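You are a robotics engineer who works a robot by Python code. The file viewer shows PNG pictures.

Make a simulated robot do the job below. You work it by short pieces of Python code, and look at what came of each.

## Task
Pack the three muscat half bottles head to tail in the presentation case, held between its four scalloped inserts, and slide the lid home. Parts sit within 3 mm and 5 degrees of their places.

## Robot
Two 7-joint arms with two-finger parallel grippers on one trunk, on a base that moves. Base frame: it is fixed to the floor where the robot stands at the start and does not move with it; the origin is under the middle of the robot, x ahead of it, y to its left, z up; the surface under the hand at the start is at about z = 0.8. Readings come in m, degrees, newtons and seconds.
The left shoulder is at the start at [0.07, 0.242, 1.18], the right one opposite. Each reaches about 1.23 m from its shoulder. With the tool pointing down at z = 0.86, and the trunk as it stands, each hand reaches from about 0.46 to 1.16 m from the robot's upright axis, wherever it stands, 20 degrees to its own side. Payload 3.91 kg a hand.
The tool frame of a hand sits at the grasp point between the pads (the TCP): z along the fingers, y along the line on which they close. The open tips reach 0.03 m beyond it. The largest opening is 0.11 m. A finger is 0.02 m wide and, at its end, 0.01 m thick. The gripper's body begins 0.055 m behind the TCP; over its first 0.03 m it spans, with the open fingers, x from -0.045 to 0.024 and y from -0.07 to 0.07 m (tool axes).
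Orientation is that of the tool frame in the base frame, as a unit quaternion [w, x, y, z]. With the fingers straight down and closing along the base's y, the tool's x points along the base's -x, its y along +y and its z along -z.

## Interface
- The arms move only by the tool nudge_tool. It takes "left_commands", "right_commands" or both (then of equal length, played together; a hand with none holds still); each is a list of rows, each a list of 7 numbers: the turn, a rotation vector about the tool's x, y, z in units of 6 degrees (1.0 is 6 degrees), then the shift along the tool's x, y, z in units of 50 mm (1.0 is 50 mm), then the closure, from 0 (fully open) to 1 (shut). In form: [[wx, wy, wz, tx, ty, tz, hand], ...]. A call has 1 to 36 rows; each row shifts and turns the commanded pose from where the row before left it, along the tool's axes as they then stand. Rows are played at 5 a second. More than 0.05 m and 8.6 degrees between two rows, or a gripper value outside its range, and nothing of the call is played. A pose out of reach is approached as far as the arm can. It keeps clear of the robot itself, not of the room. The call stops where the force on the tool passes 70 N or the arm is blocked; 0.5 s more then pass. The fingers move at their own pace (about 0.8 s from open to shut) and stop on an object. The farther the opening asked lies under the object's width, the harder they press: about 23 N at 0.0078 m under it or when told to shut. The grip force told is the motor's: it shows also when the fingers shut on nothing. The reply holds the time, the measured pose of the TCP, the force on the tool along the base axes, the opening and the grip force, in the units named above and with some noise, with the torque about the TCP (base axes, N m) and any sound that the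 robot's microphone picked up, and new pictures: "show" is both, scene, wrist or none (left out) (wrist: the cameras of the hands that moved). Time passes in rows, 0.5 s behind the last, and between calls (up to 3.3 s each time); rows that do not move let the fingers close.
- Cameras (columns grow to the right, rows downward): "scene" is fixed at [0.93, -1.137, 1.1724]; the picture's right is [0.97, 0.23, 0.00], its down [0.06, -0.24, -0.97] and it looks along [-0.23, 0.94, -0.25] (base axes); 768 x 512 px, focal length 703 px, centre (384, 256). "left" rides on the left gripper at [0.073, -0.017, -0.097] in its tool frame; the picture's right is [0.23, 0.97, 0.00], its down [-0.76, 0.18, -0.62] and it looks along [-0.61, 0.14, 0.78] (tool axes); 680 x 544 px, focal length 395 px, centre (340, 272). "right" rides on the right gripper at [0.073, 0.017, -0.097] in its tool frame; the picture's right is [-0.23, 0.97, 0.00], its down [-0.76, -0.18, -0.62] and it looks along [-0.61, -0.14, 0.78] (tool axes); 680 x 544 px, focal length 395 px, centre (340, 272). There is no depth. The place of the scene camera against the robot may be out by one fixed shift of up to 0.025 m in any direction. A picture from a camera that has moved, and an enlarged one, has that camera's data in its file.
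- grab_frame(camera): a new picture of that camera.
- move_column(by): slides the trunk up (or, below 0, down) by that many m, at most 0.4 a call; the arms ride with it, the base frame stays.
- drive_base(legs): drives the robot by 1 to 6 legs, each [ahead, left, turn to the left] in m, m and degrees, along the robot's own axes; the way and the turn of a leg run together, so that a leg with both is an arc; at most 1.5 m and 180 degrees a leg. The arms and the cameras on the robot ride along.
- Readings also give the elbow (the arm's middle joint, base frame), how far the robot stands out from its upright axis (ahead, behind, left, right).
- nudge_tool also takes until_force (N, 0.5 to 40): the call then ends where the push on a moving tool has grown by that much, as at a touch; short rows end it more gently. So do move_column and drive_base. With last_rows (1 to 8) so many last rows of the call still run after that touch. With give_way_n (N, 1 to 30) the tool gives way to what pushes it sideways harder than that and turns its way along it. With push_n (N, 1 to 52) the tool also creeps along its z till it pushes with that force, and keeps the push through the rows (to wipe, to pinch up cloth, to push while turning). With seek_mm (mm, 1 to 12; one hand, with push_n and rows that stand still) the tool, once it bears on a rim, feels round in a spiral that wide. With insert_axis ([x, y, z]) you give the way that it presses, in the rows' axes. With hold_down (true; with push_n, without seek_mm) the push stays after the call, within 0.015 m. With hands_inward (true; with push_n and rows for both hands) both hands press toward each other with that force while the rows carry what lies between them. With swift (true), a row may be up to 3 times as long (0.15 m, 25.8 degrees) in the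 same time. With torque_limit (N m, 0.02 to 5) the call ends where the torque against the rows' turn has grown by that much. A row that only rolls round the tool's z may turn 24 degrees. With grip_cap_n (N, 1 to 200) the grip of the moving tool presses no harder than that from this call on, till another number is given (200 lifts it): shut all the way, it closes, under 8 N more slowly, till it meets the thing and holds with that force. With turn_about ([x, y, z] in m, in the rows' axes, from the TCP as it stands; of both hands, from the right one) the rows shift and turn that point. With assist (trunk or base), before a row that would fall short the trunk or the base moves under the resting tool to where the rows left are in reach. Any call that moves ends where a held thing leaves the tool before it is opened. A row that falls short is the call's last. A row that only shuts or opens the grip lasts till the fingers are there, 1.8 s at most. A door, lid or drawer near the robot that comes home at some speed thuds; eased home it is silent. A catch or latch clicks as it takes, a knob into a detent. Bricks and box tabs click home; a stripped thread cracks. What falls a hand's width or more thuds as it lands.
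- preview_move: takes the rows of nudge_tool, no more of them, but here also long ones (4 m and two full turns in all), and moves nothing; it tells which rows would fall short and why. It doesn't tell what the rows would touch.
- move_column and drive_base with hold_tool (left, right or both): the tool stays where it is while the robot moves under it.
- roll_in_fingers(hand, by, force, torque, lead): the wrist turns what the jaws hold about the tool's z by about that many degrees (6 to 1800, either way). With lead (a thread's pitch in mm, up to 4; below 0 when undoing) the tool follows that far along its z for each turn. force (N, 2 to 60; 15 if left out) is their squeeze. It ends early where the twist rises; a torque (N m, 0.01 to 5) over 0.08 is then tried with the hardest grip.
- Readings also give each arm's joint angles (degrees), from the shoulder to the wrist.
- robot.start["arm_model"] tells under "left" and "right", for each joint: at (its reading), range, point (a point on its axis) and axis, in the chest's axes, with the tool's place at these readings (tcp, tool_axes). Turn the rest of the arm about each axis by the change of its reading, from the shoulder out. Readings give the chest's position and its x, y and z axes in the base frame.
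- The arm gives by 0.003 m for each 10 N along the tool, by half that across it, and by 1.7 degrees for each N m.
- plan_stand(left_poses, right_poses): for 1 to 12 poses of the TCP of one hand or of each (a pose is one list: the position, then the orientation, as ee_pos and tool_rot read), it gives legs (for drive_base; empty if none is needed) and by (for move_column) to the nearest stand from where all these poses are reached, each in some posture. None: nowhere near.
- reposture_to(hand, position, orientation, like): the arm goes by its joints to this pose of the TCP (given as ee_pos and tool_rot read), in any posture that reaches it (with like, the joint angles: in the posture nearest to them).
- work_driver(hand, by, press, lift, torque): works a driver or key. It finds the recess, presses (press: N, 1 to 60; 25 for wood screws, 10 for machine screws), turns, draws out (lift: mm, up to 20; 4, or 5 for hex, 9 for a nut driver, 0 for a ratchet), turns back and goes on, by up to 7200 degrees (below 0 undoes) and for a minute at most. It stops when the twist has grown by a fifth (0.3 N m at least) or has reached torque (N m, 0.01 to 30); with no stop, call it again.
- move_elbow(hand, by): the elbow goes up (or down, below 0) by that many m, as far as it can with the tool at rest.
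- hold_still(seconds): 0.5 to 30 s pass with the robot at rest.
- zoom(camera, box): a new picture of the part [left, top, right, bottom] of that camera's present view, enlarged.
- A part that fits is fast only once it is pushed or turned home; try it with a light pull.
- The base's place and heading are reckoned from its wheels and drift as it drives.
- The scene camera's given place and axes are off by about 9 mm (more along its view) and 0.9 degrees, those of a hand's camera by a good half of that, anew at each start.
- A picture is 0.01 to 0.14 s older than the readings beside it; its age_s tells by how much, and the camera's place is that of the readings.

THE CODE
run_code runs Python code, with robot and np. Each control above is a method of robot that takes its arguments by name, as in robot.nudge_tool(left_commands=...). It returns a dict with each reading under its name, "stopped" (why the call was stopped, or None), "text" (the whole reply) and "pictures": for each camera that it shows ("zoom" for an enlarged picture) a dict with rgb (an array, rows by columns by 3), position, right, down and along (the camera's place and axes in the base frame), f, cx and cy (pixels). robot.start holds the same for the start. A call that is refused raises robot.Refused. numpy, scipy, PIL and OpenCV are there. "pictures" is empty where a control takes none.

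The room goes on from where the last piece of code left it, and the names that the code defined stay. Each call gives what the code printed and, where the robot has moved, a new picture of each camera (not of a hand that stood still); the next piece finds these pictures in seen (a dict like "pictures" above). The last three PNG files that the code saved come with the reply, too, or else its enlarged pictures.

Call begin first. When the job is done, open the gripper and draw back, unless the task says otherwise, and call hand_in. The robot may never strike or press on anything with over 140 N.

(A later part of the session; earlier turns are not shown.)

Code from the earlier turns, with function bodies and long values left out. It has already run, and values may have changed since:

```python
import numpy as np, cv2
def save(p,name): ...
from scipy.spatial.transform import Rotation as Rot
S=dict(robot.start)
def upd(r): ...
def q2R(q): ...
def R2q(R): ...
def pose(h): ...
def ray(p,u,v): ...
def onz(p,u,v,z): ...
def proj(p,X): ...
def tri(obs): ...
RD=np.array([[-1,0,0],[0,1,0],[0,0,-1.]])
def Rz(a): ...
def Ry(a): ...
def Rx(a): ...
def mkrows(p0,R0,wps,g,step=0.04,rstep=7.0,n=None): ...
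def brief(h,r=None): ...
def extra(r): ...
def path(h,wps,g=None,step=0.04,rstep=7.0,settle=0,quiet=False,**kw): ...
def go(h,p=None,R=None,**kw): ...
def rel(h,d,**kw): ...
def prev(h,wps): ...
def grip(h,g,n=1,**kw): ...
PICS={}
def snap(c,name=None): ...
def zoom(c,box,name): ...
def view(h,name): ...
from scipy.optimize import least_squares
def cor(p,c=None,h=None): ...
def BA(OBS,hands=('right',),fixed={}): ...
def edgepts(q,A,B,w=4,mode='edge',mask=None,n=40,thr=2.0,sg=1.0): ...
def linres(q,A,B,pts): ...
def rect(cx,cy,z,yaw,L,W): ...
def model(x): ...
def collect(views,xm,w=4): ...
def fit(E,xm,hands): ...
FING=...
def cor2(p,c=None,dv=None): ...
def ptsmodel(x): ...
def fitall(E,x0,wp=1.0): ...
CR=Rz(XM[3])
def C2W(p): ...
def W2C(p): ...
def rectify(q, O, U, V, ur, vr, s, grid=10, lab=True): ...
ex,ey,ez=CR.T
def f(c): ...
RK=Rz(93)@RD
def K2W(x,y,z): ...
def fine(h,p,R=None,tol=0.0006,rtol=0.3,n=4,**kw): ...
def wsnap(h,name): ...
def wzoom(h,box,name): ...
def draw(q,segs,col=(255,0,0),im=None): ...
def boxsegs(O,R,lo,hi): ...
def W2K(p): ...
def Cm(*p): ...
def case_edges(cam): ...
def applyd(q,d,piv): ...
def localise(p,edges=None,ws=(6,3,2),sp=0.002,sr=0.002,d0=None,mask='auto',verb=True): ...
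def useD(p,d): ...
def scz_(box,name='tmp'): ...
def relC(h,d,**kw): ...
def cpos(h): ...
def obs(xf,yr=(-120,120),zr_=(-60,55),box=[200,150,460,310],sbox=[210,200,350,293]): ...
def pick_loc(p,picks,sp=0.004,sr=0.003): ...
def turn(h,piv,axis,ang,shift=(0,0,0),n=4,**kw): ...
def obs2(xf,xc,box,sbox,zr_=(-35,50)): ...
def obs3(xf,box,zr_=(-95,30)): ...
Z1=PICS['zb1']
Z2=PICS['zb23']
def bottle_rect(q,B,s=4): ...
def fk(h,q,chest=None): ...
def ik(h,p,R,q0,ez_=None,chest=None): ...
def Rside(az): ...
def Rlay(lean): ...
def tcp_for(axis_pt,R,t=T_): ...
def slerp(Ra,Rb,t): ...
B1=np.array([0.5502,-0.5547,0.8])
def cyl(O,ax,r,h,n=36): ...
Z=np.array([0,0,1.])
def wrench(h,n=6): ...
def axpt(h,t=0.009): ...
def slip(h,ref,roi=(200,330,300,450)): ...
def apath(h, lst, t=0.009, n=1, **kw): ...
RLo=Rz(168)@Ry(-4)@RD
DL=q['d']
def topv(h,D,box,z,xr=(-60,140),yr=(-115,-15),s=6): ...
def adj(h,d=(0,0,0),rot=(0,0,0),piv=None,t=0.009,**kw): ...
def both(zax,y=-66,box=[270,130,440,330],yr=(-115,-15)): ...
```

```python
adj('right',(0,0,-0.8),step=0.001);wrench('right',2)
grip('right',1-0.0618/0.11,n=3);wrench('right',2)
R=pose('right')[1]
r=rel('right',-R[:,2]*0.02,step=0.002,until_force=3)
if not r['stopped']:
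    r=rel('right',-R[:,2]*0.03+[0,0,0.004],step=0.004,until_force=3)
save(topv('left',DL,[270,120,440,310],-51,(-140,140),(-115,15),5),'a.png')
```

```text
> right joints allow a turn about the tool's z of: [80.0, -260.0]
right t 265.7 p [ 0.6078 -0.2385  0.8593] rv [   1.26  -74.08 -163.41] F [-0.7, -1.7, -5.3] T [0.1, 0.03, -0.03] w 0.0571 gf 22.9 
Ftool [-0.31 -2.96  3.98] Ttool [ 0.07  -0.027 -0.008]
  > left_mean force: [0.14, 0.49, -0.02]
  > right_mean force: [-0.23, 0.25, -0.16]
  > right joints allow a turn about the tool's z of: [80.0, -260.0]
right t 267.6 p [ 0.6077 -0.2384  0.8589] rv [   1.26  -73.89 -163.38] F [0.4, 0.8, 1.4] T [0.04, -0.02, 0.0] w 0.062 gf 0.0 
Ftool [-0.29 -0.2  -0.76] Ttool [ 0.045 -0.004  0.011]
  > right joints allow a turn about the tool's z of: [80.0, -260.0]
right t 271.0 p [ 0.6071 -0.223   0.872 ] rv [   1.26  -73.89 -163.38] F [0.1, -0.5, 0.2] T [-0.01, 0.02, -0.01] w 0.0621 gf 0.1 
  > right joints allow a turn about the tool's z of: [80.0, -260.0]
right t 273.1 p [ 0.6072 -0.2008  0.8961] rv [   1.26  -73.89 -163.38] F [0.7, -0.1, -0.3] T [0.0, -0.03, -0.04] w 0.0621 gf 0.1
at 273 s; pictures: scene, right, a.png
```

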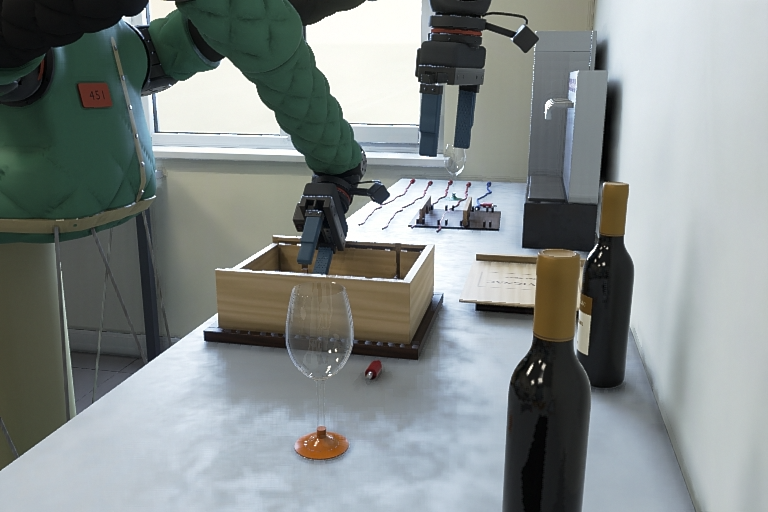

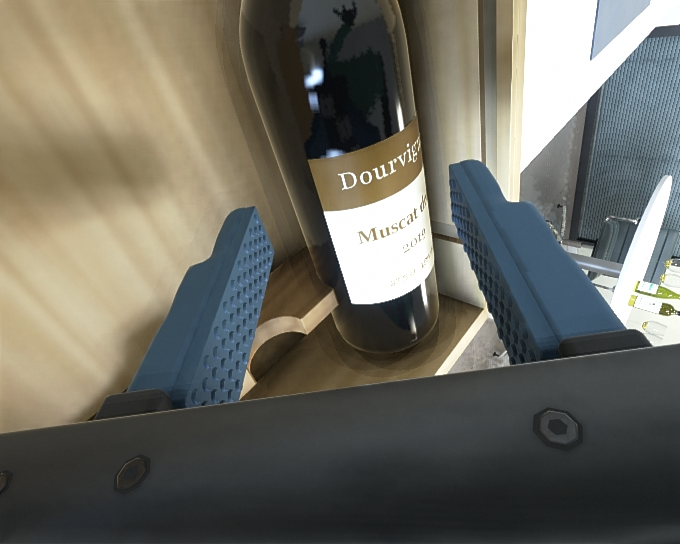

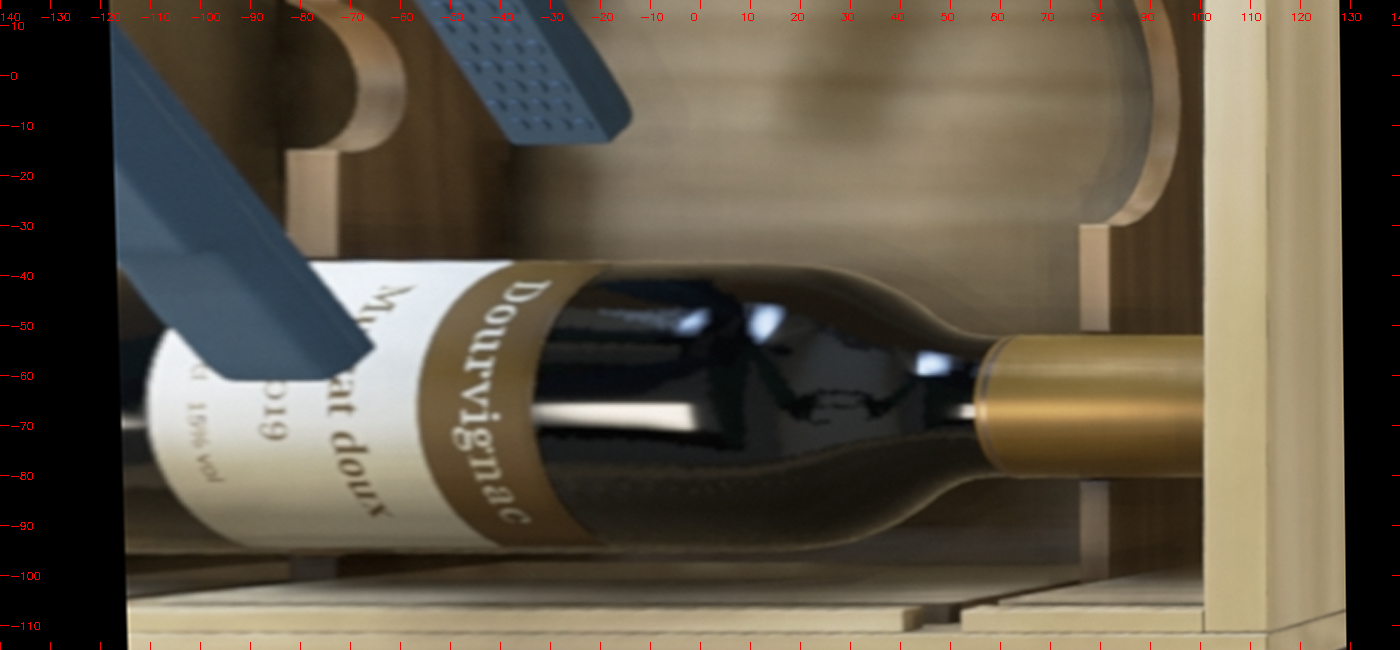

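```python
rel('right',[0,0.0,0.06],step=0.015)
path('left',[([0.84,-0.05,1.15],RLo),([0.74,0.15,1.14],Rz(130)@RD),([0.64,0.30,1.12],RK)])
path('right',[([0.62,-0.25,1.08],Rlay(0)),([0.68,-0.33,1.15],Rz(-90)@RD),([0.80,-0.36,1.13],Rz(0)@Ry(-15)@RD)],g=0)
p=view('right','c1');save(p['big'],'a.png');print(S['right_elbow'],S['right_joint angles'])
path('right',[([0.80,-0.56,1.15],Rz(-30)@Ry(-8)@RD)])
p=view('right','c2');save(p['big'],'b.png');print(S['right_elbow'],S['right_joint angles'])
```

```text
> right joints allow a turn about the tool's z of: [80.0, -250.0]
right t 274.4 p [ 0.607  -0.2025  0.9554] rv [   1.26  -73.89 -163.38] F [1.9, 0.1, 1.3] T [-0.01, -0.04, 0.0] w 0.0621 gf 0.1 
  > left joints allow a turn about the tool's z of: [140.0, -200.0]
left t 278.5 p [0.6406 0.3031 1.1207] rv [ 0.  0. 93.] F [0.8, 0.1, 0.0] T [-0.01, -0.02, -0.02] w 0.1101 gf 0.2 
  > right joints allow a turn about the tool's z of: [300.0, -30.0]
right t 286.3 p [ 0.7975 -0.3598  1.1312] rv [  0.11 -15.17   0.  ] F [0.1, -0.1, 0.5] T [-0.01, -0.02, -0.02] w 0.1094 gf 0.1 
[0.3596, -0.6868, 1.285] [111.0, 59.2, -101.8, 105.1, -89.2, 82.2, -134.4]
  > right joints allow a turn about the tool's z of: [290.0, -40.0]
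right t 289.0 p [ 0.8011 -0.5613  1.1481] rv [ -2.32  -7.88 -29.92] F [-0.5, -0.1, -0.5] T [0.0, -0.02, -0.02] w 0.1094 gf 0.1 
[0.3054, -0.7209, 1.2739] [113.9, 66.1, -104.0, 91.8, -87.4, 92.6, -125.5]
at 290 s; pictures: scene, right, left, a.png, b.png
```

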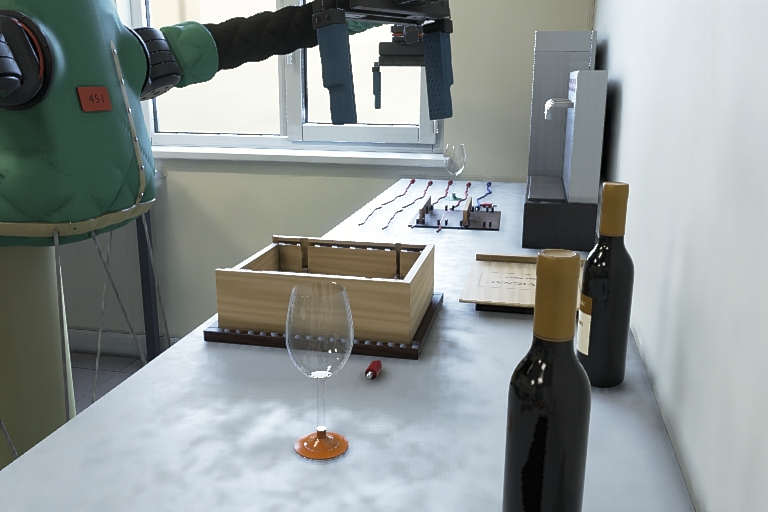

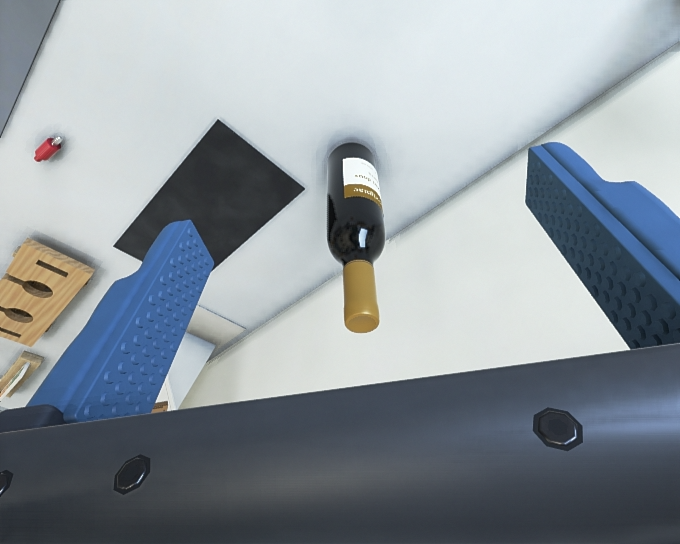

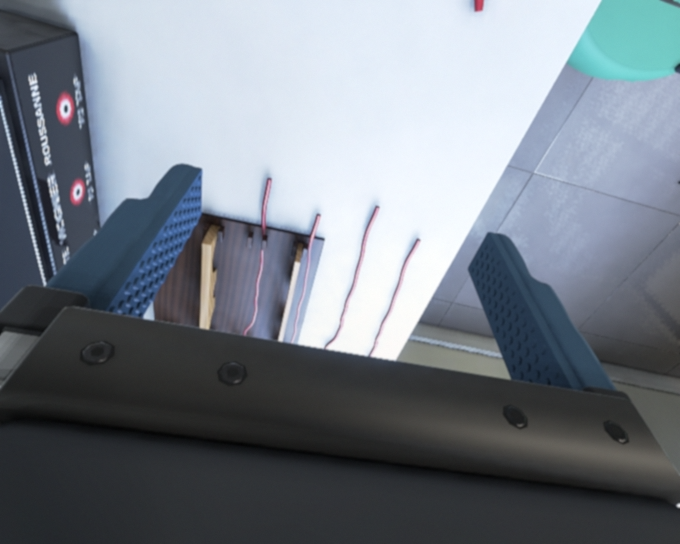

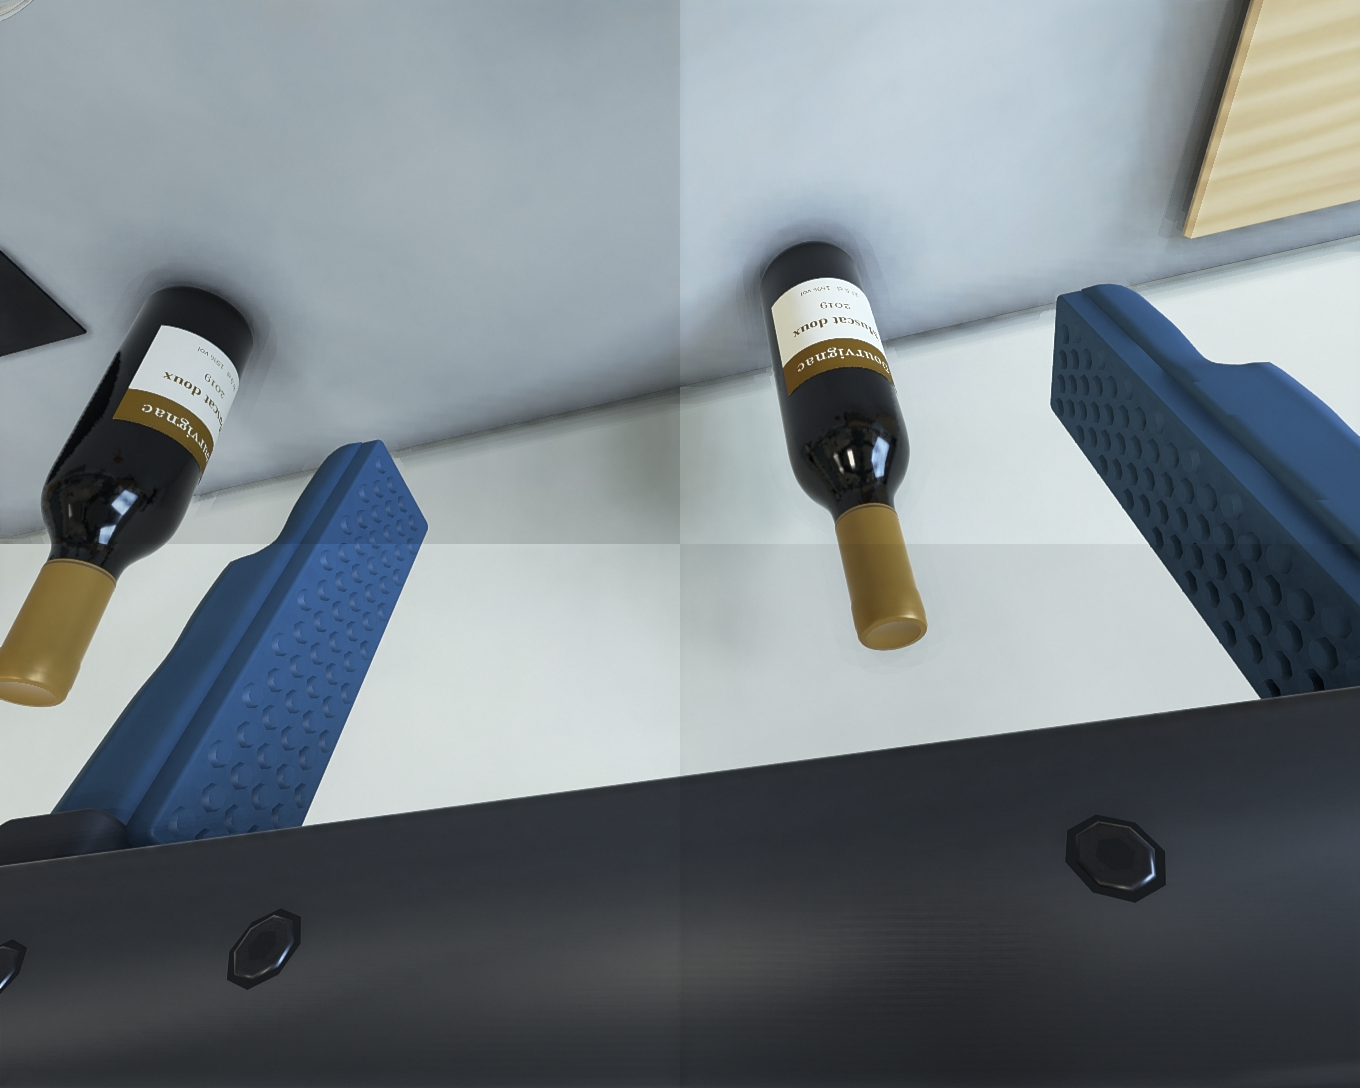

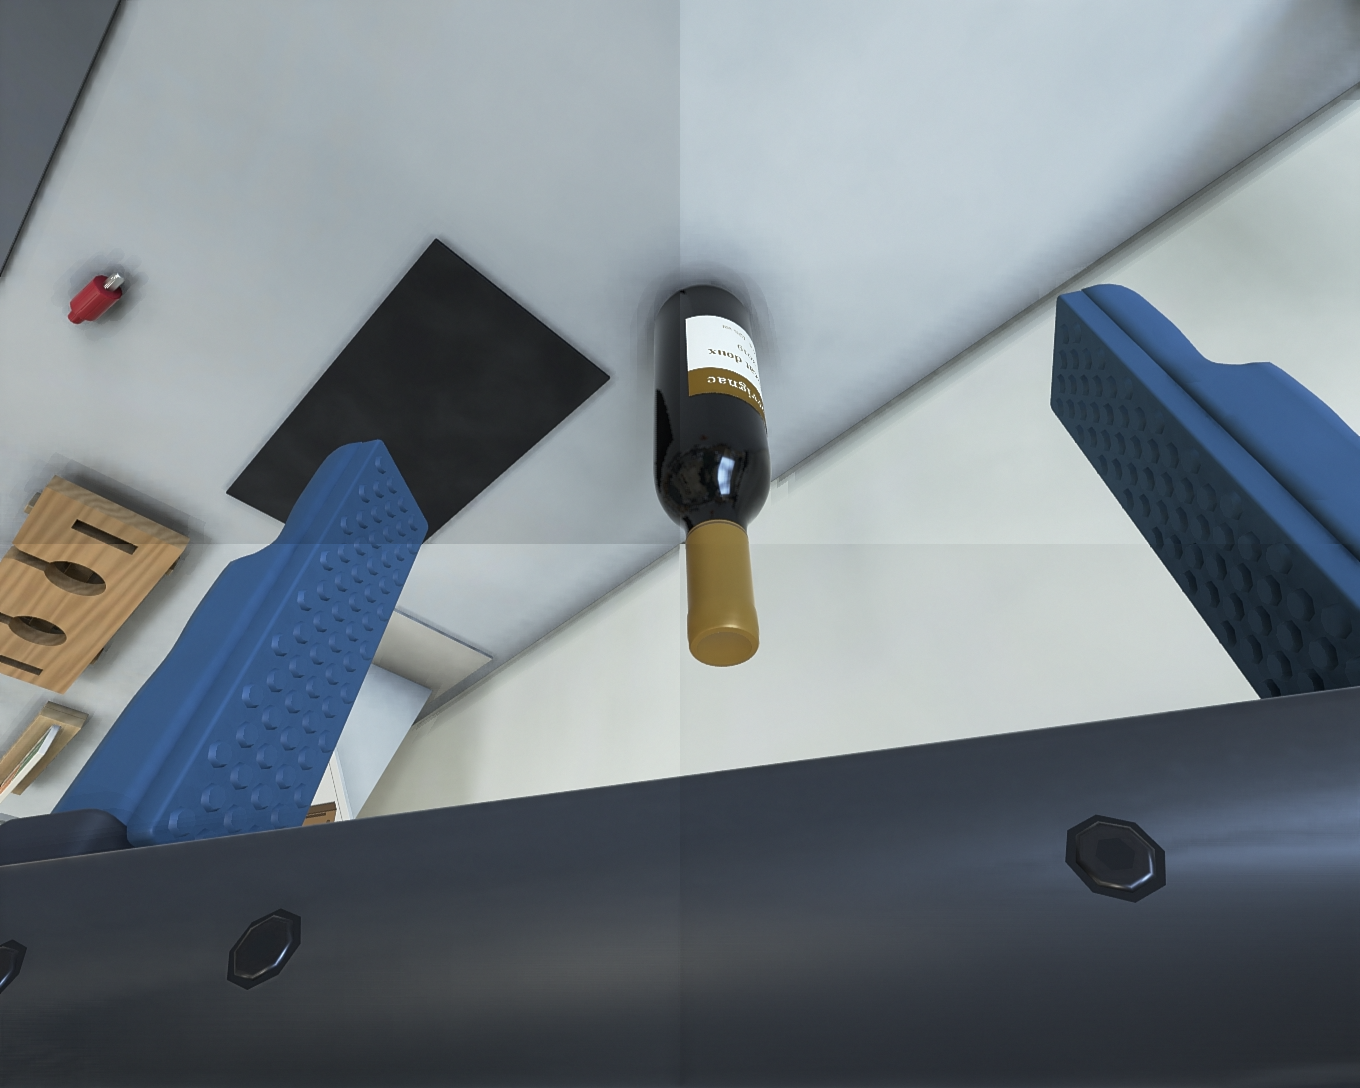

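```python
C1,C2=cor(PICS['c1']['big']),cor(PICS['c2']['big'])
B2,e=tri([(C1,892,633),(Z2,540,20)]);print('b2',B2,e)
B3,e=tri([(C2,723,646),(Z2,455,125),(C1,32,691)]);print('b3',B3,e)
print('wall',onz(C1,700,381,0.8),onz(C1,1300,246,0.8),onz(C2,900,400,0.8),onz(C2,500,668,0.8))
def unwrap(q,B,a0,a1):
    a=np.radians(np.arange(a0,a1,0.25));h=np.arange(0.115,0.025,-0.000125)
    P=np.stack(np.broadcast_arrays(B[0]+0.029*np.cos(a)[None],B[1]+0.029*np.sin(a)[None],0.8+h[:,None]),-1)
    uv=proj(q,P).astype(np.float32)-.5;im=cv2.remap(q['rgb'],uv[...,0],uv[...,1],cv2.INTER_CUBIC)[::2].copy()
    for d in range(a0,a1,10):
        x=(d-a0)*4;cv2.line(im,(x,0),(x,10),(255,0,0));cv2.putText(im,str(d),(x-10,22),0,0.35,(255,0,0))
    return im
save(np.vstack([unwrap(Z1,B1,-150,40),unwrap(C1,B2,80,270),unwrap(C1,B3,20,210)]),'a.png')
```

```text
b2 [ 1.0089 -0.321   1.0402] [0.2, 0.2]
b3 [ 0.9435 -0.6748  1.0398] [2.1, 0.8, 2.4]
wall [ 1.0682 -0.3981  0.8   ] [ 1.0624 -0.0344  0.8   ] [ 1.0761 -0.6186  0.8   ] [ 1.0808 -1.0591  0.8   ]
at 290 s; pictures: a.png
```

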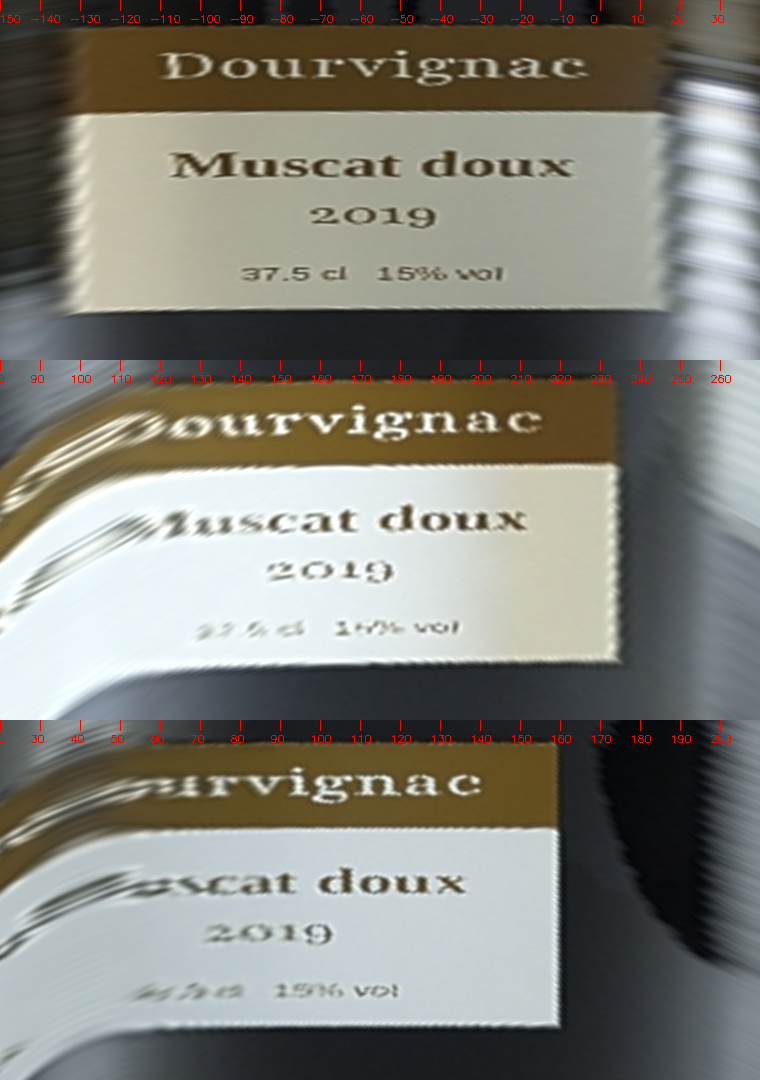

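```python
RN=Rz(-25)@Ry(-25)@RD
N2=np.array([B2[0],B2[1],1.012])
wps=[(N2-RN[:,2]*0.12+[0,0,0.02],RN),(N2-RN[:,2]*0.065,RN)]
prev('right',wps+[(N2,RN),(N2+[0,0,0.04],RN),([0.85,-0.43,1.06],RN),([0.56,-0.44,1.06],Rz(48)@RN),([0.551,-0.555,1.012],Rz(48)@RN)])
path('right',wps,g=0.45,settle=1);print(S['right_elbow'],S['right_joint angles'])
p=view('right','c3');q=cor(p['big'])
save(draw(q,cyl(np.array([B2[0],B2[1],0.8]),Z,0.0142,0.239)+cyl(np.array([B2[0],B2[1],0.8]),Z,0.0142,0.181))[:800,350:1100],'a.png')
```

```text
right hand would fall short: row 7 (row 7: joint 7 at its end (1 is at the shoulder); short by 0.019 m and 0.0 degrees; another posture of the arm reaches the last pose; with assist the robot looks for a place from which the rows are in reach)
  > right joints allow a turn about the tool's z of: [290.0, -60.0]
right t 292.9 p [ 0.9812 -0.3091  1.0724] rv [ -5.12 -24.68 -24.79] F [-0.1, -0.2, 0.2] T [-0.01, 0.0, 0.01] w 0.0604 gf 0.1 
[0.4895, -0.5668, 1.2817] [105.2, 40.8, -105.9, 82.5, -101.3, 75.2, -111.1]
at 293 s; pictures: scene, right, a.png
```

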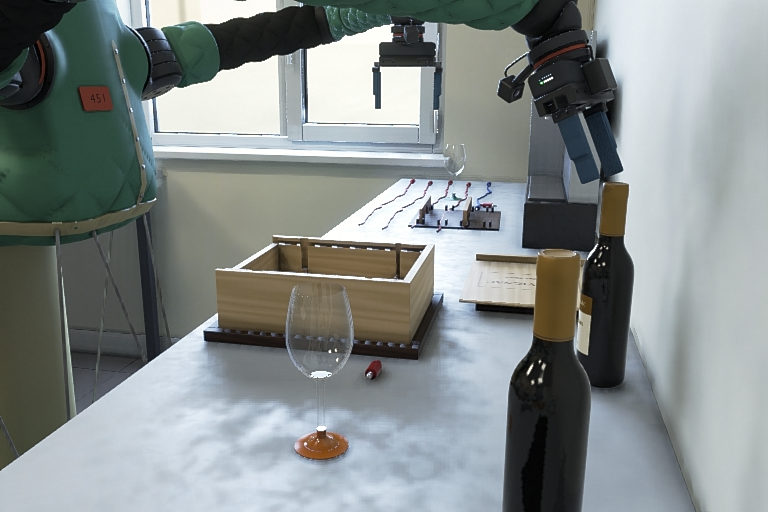

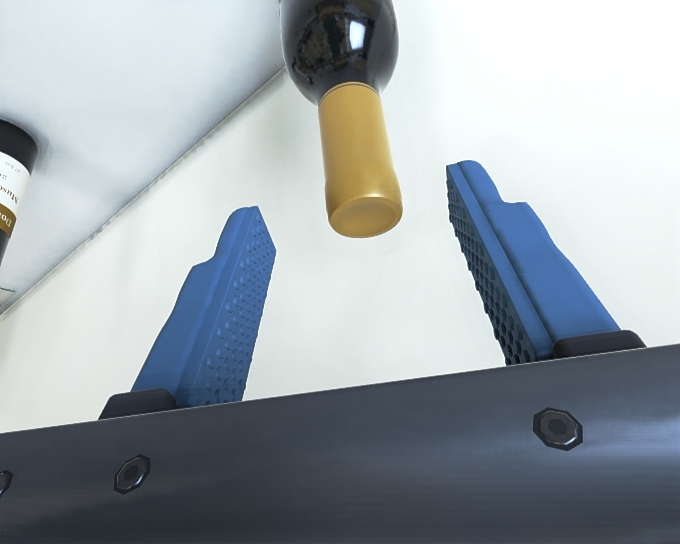

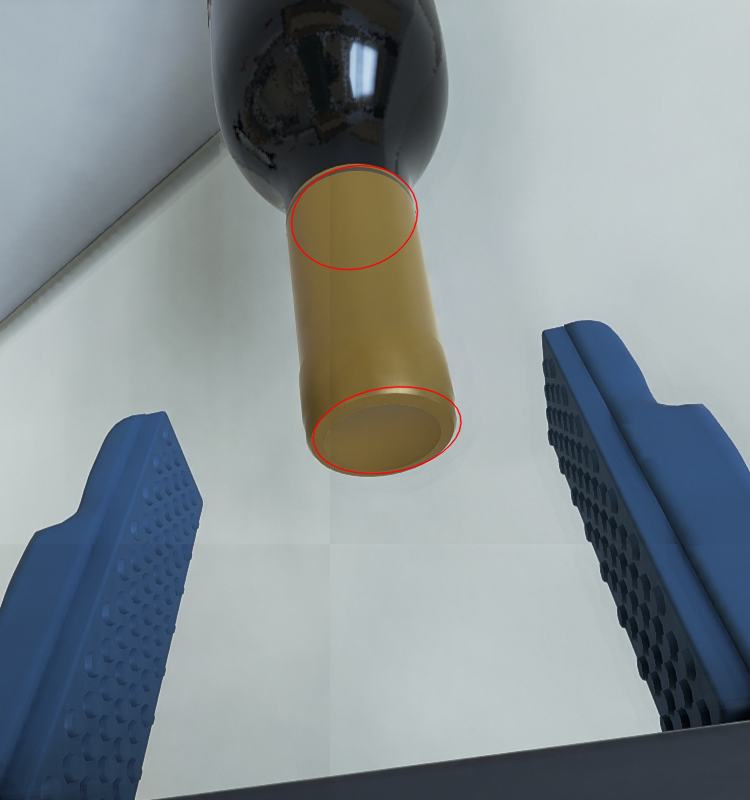

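```python
FOFF={}
for h,v in(('left','l3'),('right','r4')):
    q=cor(PICS[v]['big']);tp,tR=q['tool']
    f=lambda x:np.concatenate([proj(q,tp+tR@(np.array([sx*x[3],sy*0.0557,0.029])+x[:3]))-uv for uv,sx,sy in FING[h]])
    s=least_squares(f,[0,0,0,0.0096],x_scale=.001);FOFF[h]=s.x[:3];print(h,s.x*1000,s.fun.round(1))
q=cor(PICS['c3']['big']);b=onz(q,381+350,434,1.0395);print(b,B2)
RN=Rz(-40)@Ry(-25)@RD
N2=np.array([b[0],b[1],1.012])-RN@np.array([FOFF['right'][0],FOFF['right'][1],0])
prev('right',[(N2-RN[:,2]*0.065,RN),(N2,RN),(N2+[0,0,0.04],RN),([0.85,-0.43,1.06],RN),([0.56,-0.44,1.06],Rz(48)@RN),([0.551,-0.555,1.012],Rz(48)@RN)])
```

```text
left [-0.0957 -0.2188 -2.0494  9.6752] [-0.1  0.1 -0.2  1.   0.1 -0.1  0.2 -1.1]
right [ 0.4132  0.221  -3.0101  9.4727] [ 0.4 -0.2 -0.5 -0.5  0.5  0.  -0.4  0.6]
[ 1.0074 -0.3215  1.0395] [ 1.0089 -0.321   1.0402]
every row is in reach
at 293 s; pictures: scene
```

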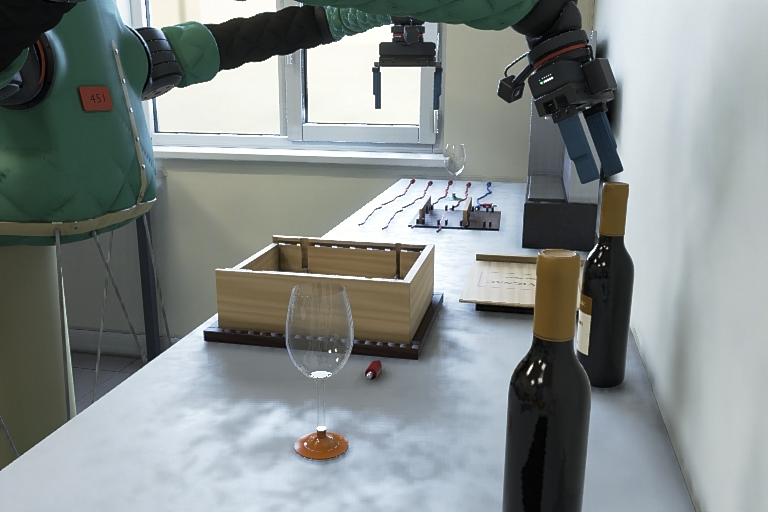

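```python
def intool(p,u,v,ax,val):
    q=cor(p);tp,tR=p['tool'];o,d=ray(q,u,v);o=tR.T@(o-tp);d=tR.T@d;return ((o+d*(val-o[ax])/d[ax])*1000).round(1)
print('shut tip centre',intool(PICS['f10'],335,157,0,0.0098),'half',intool(PICS['f5'],98,211,0,0.0098),intool(PICS['f5'],590,106,0,0.0098))
print('g2 tips',intool(PICS['g2'],248,210,0,0.0098),intool(PICS['g2'],448,165,0,0.0098))
go('right',N2-RN[:,2]*0.065,RN)
r=go('right',N2,RN,step=0.005,until_force=3)
```

```text
shut tip centre [ 9.8 -2.2 32.4] half [  9.8 -29.1  29.5] [ 9.8 29.  29.8]
g2 tips [  9.8 -36.9  28. ] [ 9.8 28.8 30.3]
  > right joints allow a turn about the tool's z of: [270.0, -70.0]
right t 294.4 p [ 0.988  -0.3042  1.0731] rv [ -8.72 -24.03 -39.23] F [0.5, 0.2, -0.2] T [0.01, 0.01, 0.01] w 0.0604 gf 0.1 
  > right joints allow a turn about the tool's z of: [280.0, -70.0]
right t 297.7 p [ 1.0087 -0.322   1.0134] rv [ -8.72 -24.04 -39.12] F [0.9, 0.0, -0.9] T [0.0, 0.0, 0.01] w 0.0604 gf 0.1
at 298 s; pictures: scene, right
```

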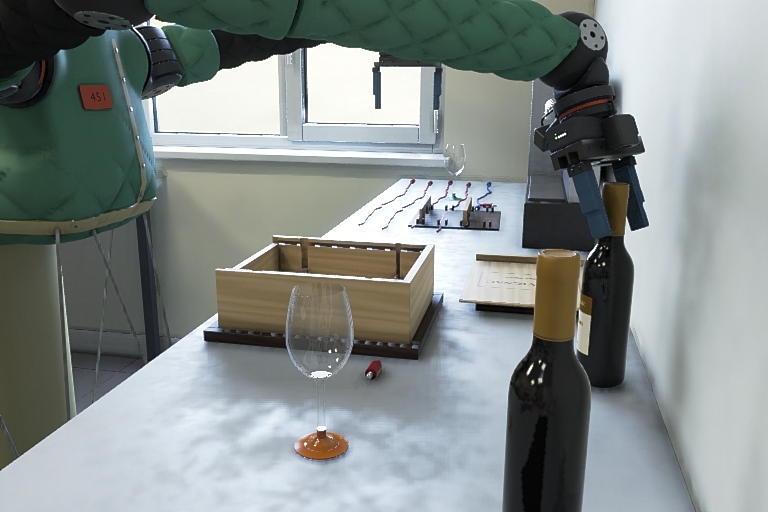

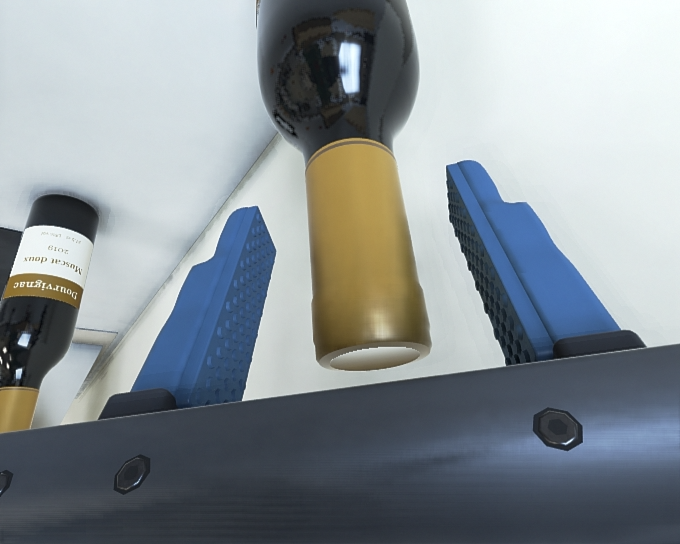

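```python
p=wsnap('right','t');q=cor(p);tp,tR=pose('right');b=onz(q,372,356,1.0395);b[2]=tp[2];off=tR.T@(b-tp);print(off*1000)
rel('right',tR[:,1]*(off[1]+0.0022),step=0.002)
grip('right',0.68,n=2);grip('right',1.0,n=5)
GN=pose('right')
rel('right',[0,0,0.012],step=0.003);wrench('right',2)
rel('right',[-0.03,0,0.028],step=0.008)
```

```text
[-1.786  -1.7209  0.8361]
  > right joints allow a turn about the tool's z of: [280.0, -70.0]
right t 298.0 p [ 1.0086 -0.3218  1.0135] rv [ -8.72 -24.04 -39.12] F [-0.2, 0.2, -0.6] T [0.01, -0.04, 0.02] w 0.0604 gf 0.2 
  > left_mean force: [-0.19, 0.2, -0.08]
  > right_mean force: [0.19, 0.11, 0.05]
  > right joints allow a turn about the tool's z of: [280.0, -70.0]
right t 299.0 p [ 1.0084 -0.3211  1.0129] rv [ -8.84 -23.93 -39.49] F [-0.3, 0.7, -0.9] T [0.02, -0.01, -0.01] w 0.0356 gf 0.1 
  > left_mean force: [0.18, 0.12, -0.06]
  > right_mean force: [0.32, 0.84, 0.11]
  > right joints allow a turn about the tool's z of: [280.0, -70.0]
right t 300.4 p [ 1.0081 -0.3213  1.0132] rv [ -8.72 -23.93 -39.49] F [0.2, -0.2, 0.4] T [0.07, -0.08, 0.0] w 0.0283 gf 23.4 
  > right joints allow a turn about the tool's z of: [280.0, -70.0]
right t 301.7 p [ 1.0079 -0.3219  1.0245] rv [ -8.96 -24.04 -39.48] F [0.3, -0.3, -8.1] T [0.0, 0.0, 0.01] w 0.0283 gf 23.1 
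Ftool [2.15 0.83 6.67] Ttool [ 0.018 -0.003  0.013]
  > right joints allow a turn about the tool's z of: [270.0, -70.0]
right t 304.7 p [ 0.9785 -0.3212  1.0512] rv [ -8.96 -24.04 -39.48] F [0.0, 0.3, -7.2] T [-0.03, 0.02, 0.01] w 0.0283 gf 23.0
at 305 s; pictures: scene, right
```

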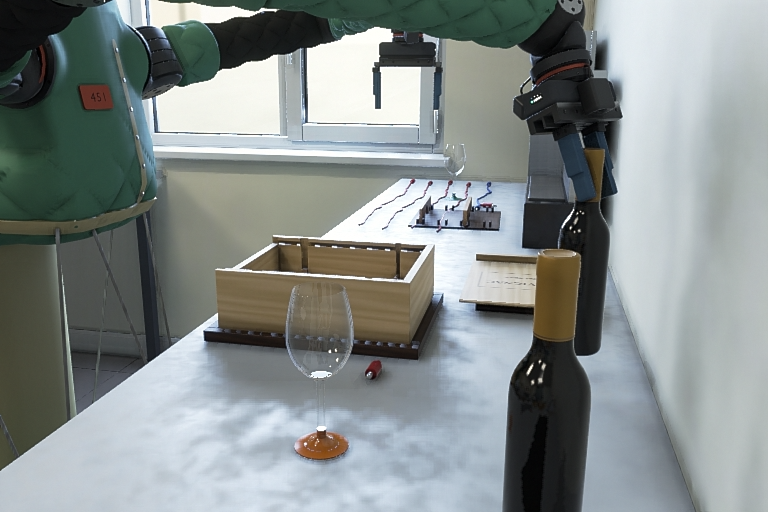

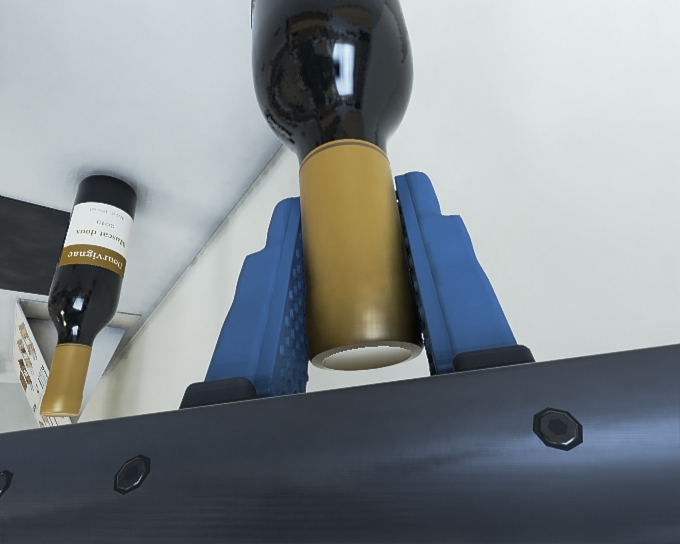

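```python
Rg=GN[1];zg=GN[0][2]
path('right',[([0.88,-0.415,zg+0.04],Rg),([0.58,-0.415,zg+0.04],Rg),([0.555,-0.45,zg+0.04],Rz(48.3)@Rg),([0.551,-0.555,zg+0.04],Rz(48.3)@Rg),([0.551,-0.555,zg+0.012],Rz(48.3)@Rg)],step=0.02,rstep=5,settle=1)
print(S['right_elbow'],S['right_joint angles'])
r=rel('right',[0,0,-0.02],step=0.0015,until_force=6);wrench('right',2)
```

```text
> right joints allow a turn about the tool's z of: [320.0, -20.0]
  > right joints allow a turn about the tool's z of: [330.0, -10.0]
right t 314.3 p [ 0.55   -0.5572  1.0236] rv [  2.08 -24.97   7.97] F [-0.1, -0.9, -7.2] T [-0.01, -0.01, 0.03] w 0.0283 gf 22.9 
[0.0139, -0.7837, 1.1489] [107.3, 100.3, -101.9, 129.7, -98.5, 72.3, -157.4]
  > right joints allow a turn about the tool's z of: [330.0, -10.0]
  > stopped in row 12 (right hand): the force on the tool changed by as much as was asked; the commanded pose now lies on the row's line, as far along as the tool got
right t 317.1 p [ 0.5516 -0.5558  1.0143] rv [  1.96 -24.97   7.98] F [-0.5, 0.3, -5.9] T [-0.09, 0.01, -0.02] w 0.0283 gf 22.9 STOP:stopped in row 12 (right hand): the force on the tool changed by as much as was asked; the commanded pose now lies on the row's line, as far along as the tool got
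Ftool [1.26 0.46 3.89] Ttool [-0.017 -0.084  0.019]
at 318 s; pictures: scene, right
```

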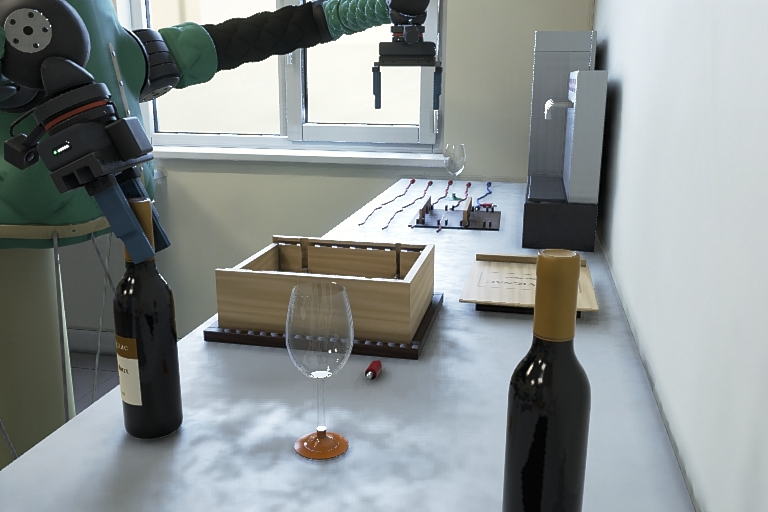

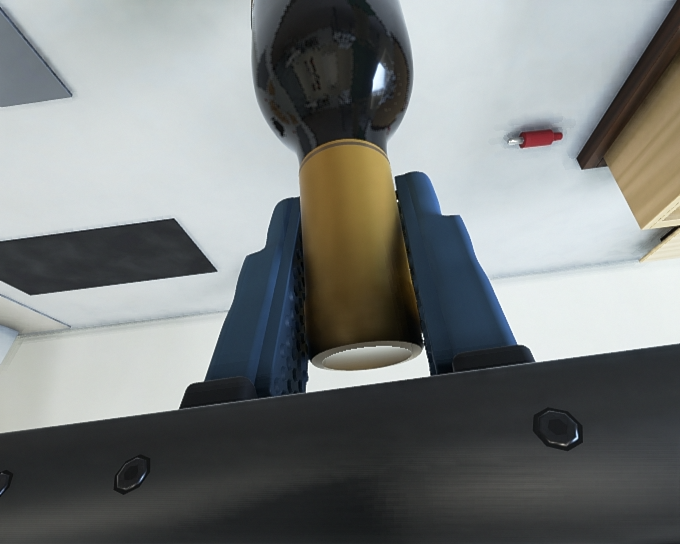

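```python
rel('right',[0,0,-0.001],step=0.001)
grip('right',0.4,n=3)
R=pose('right')[1]
rel('right',-R[:,2]*0.06+[0,0,0.02],step=0.01)
path('right',[([0.52,-0.56,1.16],Rz(-20)@RD),([0.53,-0.55,1.2],Rz(-102)@Ry(5)@RD)],g=0,settle=1)
p=view('right','b2');save(p['big']['rgb'][:400,600:1000],'a.png');print(S['right_elbow'],S['right_joint angles'])
Z3=scz_([60,185,240,450]);save(Z3,'b.png')
```

```text
> right joints allow a turn about the tool's z of: [330.0, -10.0]
right t 318.4 p [ 0.5499 -0.5561  1.0132] rv [  2.2  -25.21   7.98] F [0.1, 0.0, -4.2] T [0.06, -0.03, -0.02] w 0.0283 gf 23.3 
  > left_mean force: [-0.18, 0.03, 0.02]
  > right_mean force: [-0.07, -0.03, -0.64]
  > right joints allow a turn about the tool's z of: [330.0, -10.0]
right t 319.6 p [ 0.5511 -0.557   1.0132] rv [  2.2  -25.21   7.98] F [-0.1, 0.7, 0.4] T [-0.01, -0.01, -0.02] w 0.0665 gf 0.1 
  > right joints allow a turn about the tool's z of: [330.0, -10.0]
right t 321.6 p [ 0.524  -0.5604  1.0884] rv [  2.2  -25.21   7.98] F [-0.4, 1.0, 0.0] T [0.0, 0.0, 0.0] w 0.0665 gf 0.1 
  > right joints allow a turn about the tool's z of: [210.0, -120.0]
right t 325.6 p [ 0.5315 -0.5484  1.197 ] rv [   3.94    3.68 -102.04] F [-0.6, -0.3, -0.4] T [-0.03, -0.02, 0.01] w 0.1099 gf 0.1 
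[0.1165, -0.7822, 1.1939] [106.0, 88.5, -80.0, 118.8, -73.0, 108.8, -43.7]
at 326 s; pictures: scene, right, a.png, b.png
```

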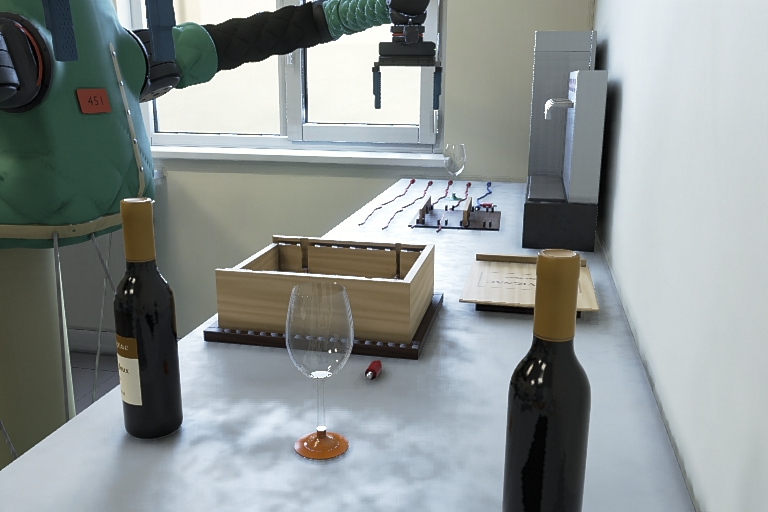

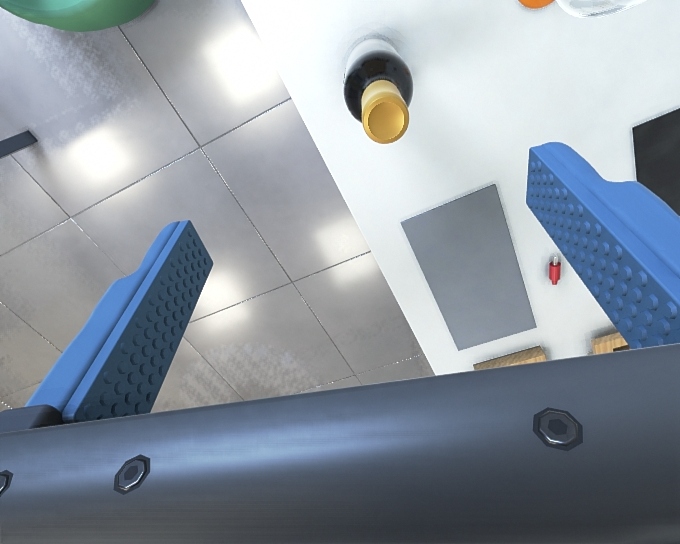

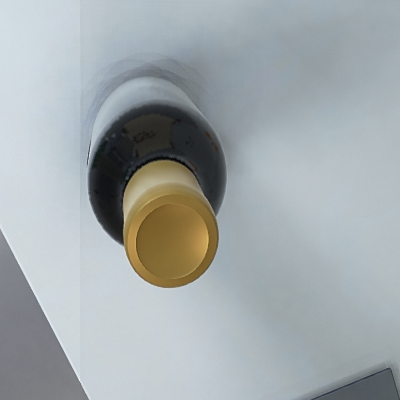

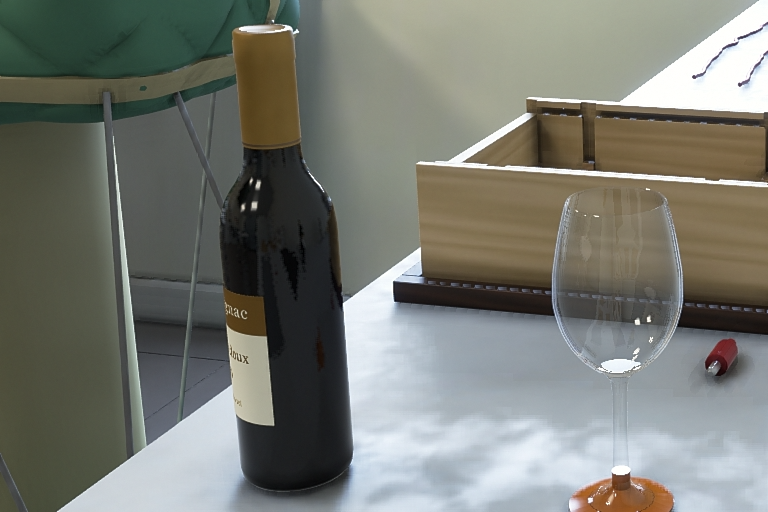

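```python
q=cor(PICS['b2']['big']);bt=onz(q,771,240,1.038);print(bt,tri([(q,771,240),(Z3,263,29)]))
Bs=np.array([bt[0]+0.0006,bt[1]-0.0004,0.8])
def azon(q,B,u,v):
    o,d=ray(q,u,v);w=o[:2]-B[:2];a=d[:2]@d[:2];b_=w@d[:2];s_=(-b_-np.sqrt(b_*b_-a*(w@w-0.029**2)))/a;P=o+s_*d;return np.degrees(np.arctan2(P[1]-B[1],P[0]-B[0])),P[2]
e=azon(Z3,Bs,270,380);print('label edge',e,'centre',e[0]-72.3)
AZ=e[0]-72.3+45.5;print(AZ)
def side_approach(Bs,AZ,h,t):
    RS=Rside(AZ);RDn=Rz(AZ)@RD
    tg=tcp_for(Bs+[0,0,h],RS,t)+RS[:,1]*0.0022
    wps=[(tg-RS[:,2]*0.07+[0,0,0.30],RDn),(tg-RS[:,2]*0.08+[0,0,0.27],slerp(RDn,RS,0.3)),(tg-RS[:,2]*0.07+[0,0,0.13],RS)]
    path('right',wps,g=0);path('right',[(tg-RS[:,2]*0.07,RS)],step=0.025);print(S['right_elbow'],S['right_joint angles'])
    go('right',tg,RS,step=0.008,settle=2);print(RS.T@(pose('right')[0]-tg)*1000)
    return tg,RS
tg,RS=side_approach(Bs,AZ,0.092,0.0075)
p=view('right','g3')
def cylfit(p,guess=(0,0.0205),xs=(-0.03,0.035)):
    # bottle axis (along tool x) from its two outlines, in tool mm
    q=cor(p);tp,tR=p['tool'];cam=tR.T@(q['position']-tp);y,z=guess
    for w in(16,6,3):
        c=np.array([y,z]);v=c-cam[1:];D=np.linalg.norm(v);al=np.arcsin(0.029/D);th=np.arctan2(v[0],v[1]);angs=[]
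        for s_ in(-1,1):
            T=cam[1:]+np.sqrt(D*D-0.029**2)*np.array([np.sin(th+s_*al),np.cos(th+s_*al)])
            e=edgepts(q,tp+tR@np.array([xs[0],*T]),tp+tR@np.array([xs[1],*T]),w)
            if e is None:print('no edge',s_,w);angs.append(th+s_*al);continue
            ds=[tR.T@ray(q,*uv)[1] for uv in e];angs.append(np.mean([np.arctan2(d[1],d[2]) for d in ds]))
        th=np.mean(angs);D=0.029/np.sin((angs[1]-angs[0])/2);y,z=cam[1:]+D*np.array([np.sin(th),np.cos(th)])
    return np.round([y*1000,z*1000],1)
print('first bottle open',cylfit(PICS['g1']['big']),'held',cylfit(PICS['g2'],(-0.0027,0.018),(0.013,0.04)),'now',cylfit(p['big'],(-0.002,0.02)))
```

```text
[ 0.5462 -0.5535  1.038 ] (array([ 0.5459, -0.5534,  1.0396]), [0.5, 0.5])
label edge (np.float64(-81.2061985629446), np.float64(0.8628286976982322)) centre -153.5061985629446
-108.0061985629446
  > right joints allow a turn about the tool's z of: [290.0, -100.0]
right t 329.7 p [ 0.5218 -0.6421  1.0224] rv [ 82.24  59.67 -82.24] F [-0.4, 0.2, -0.6] T [0.04, 0.02, -0.01] w 0.1099 gf 0.1 
  > right joints allow a turn about the tool's z of: [300.0, -50.0]
right t 331.3 p [ 0.5199 -0.6431  0.8912] rv [ 82.29  59.99 -82.15] F [-1.0, 0.1, -0.2] T [-0.04, -0.01, 0.0] w 0.1099 gf 0.0 
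[0.0277, -0.7805, 1.1539] [98.0, 97.8, -128.7, 95.9, 4.5, 75.0, -122.1]
  > left_mean force: [0.17, -0.01, 0.1]
  > right_mean force: [0.16, -0.31, -0.06]
  > right joints allow a turn about the tool's z of: [290.0, -50.0]
right t 333.6 p [ 0.5433 -0.5729  0.8955] rv [ 82.19  60.02 -82.19] F [0.7, -0.4, -0.5] T [-0.03, 0.03, -0.04] w 0.1099 gf 0.0 
[3.5    0.3065 2.3295]
no edge 1 16
no edge 1 6
first bottle open [-0.9 18.8] held [-2.9 20.1] now [-3.7 18. ]
at 334 s; pictures: scene, right, 513_zoom.png, 514_zoom.png, 515_zoom.png
```

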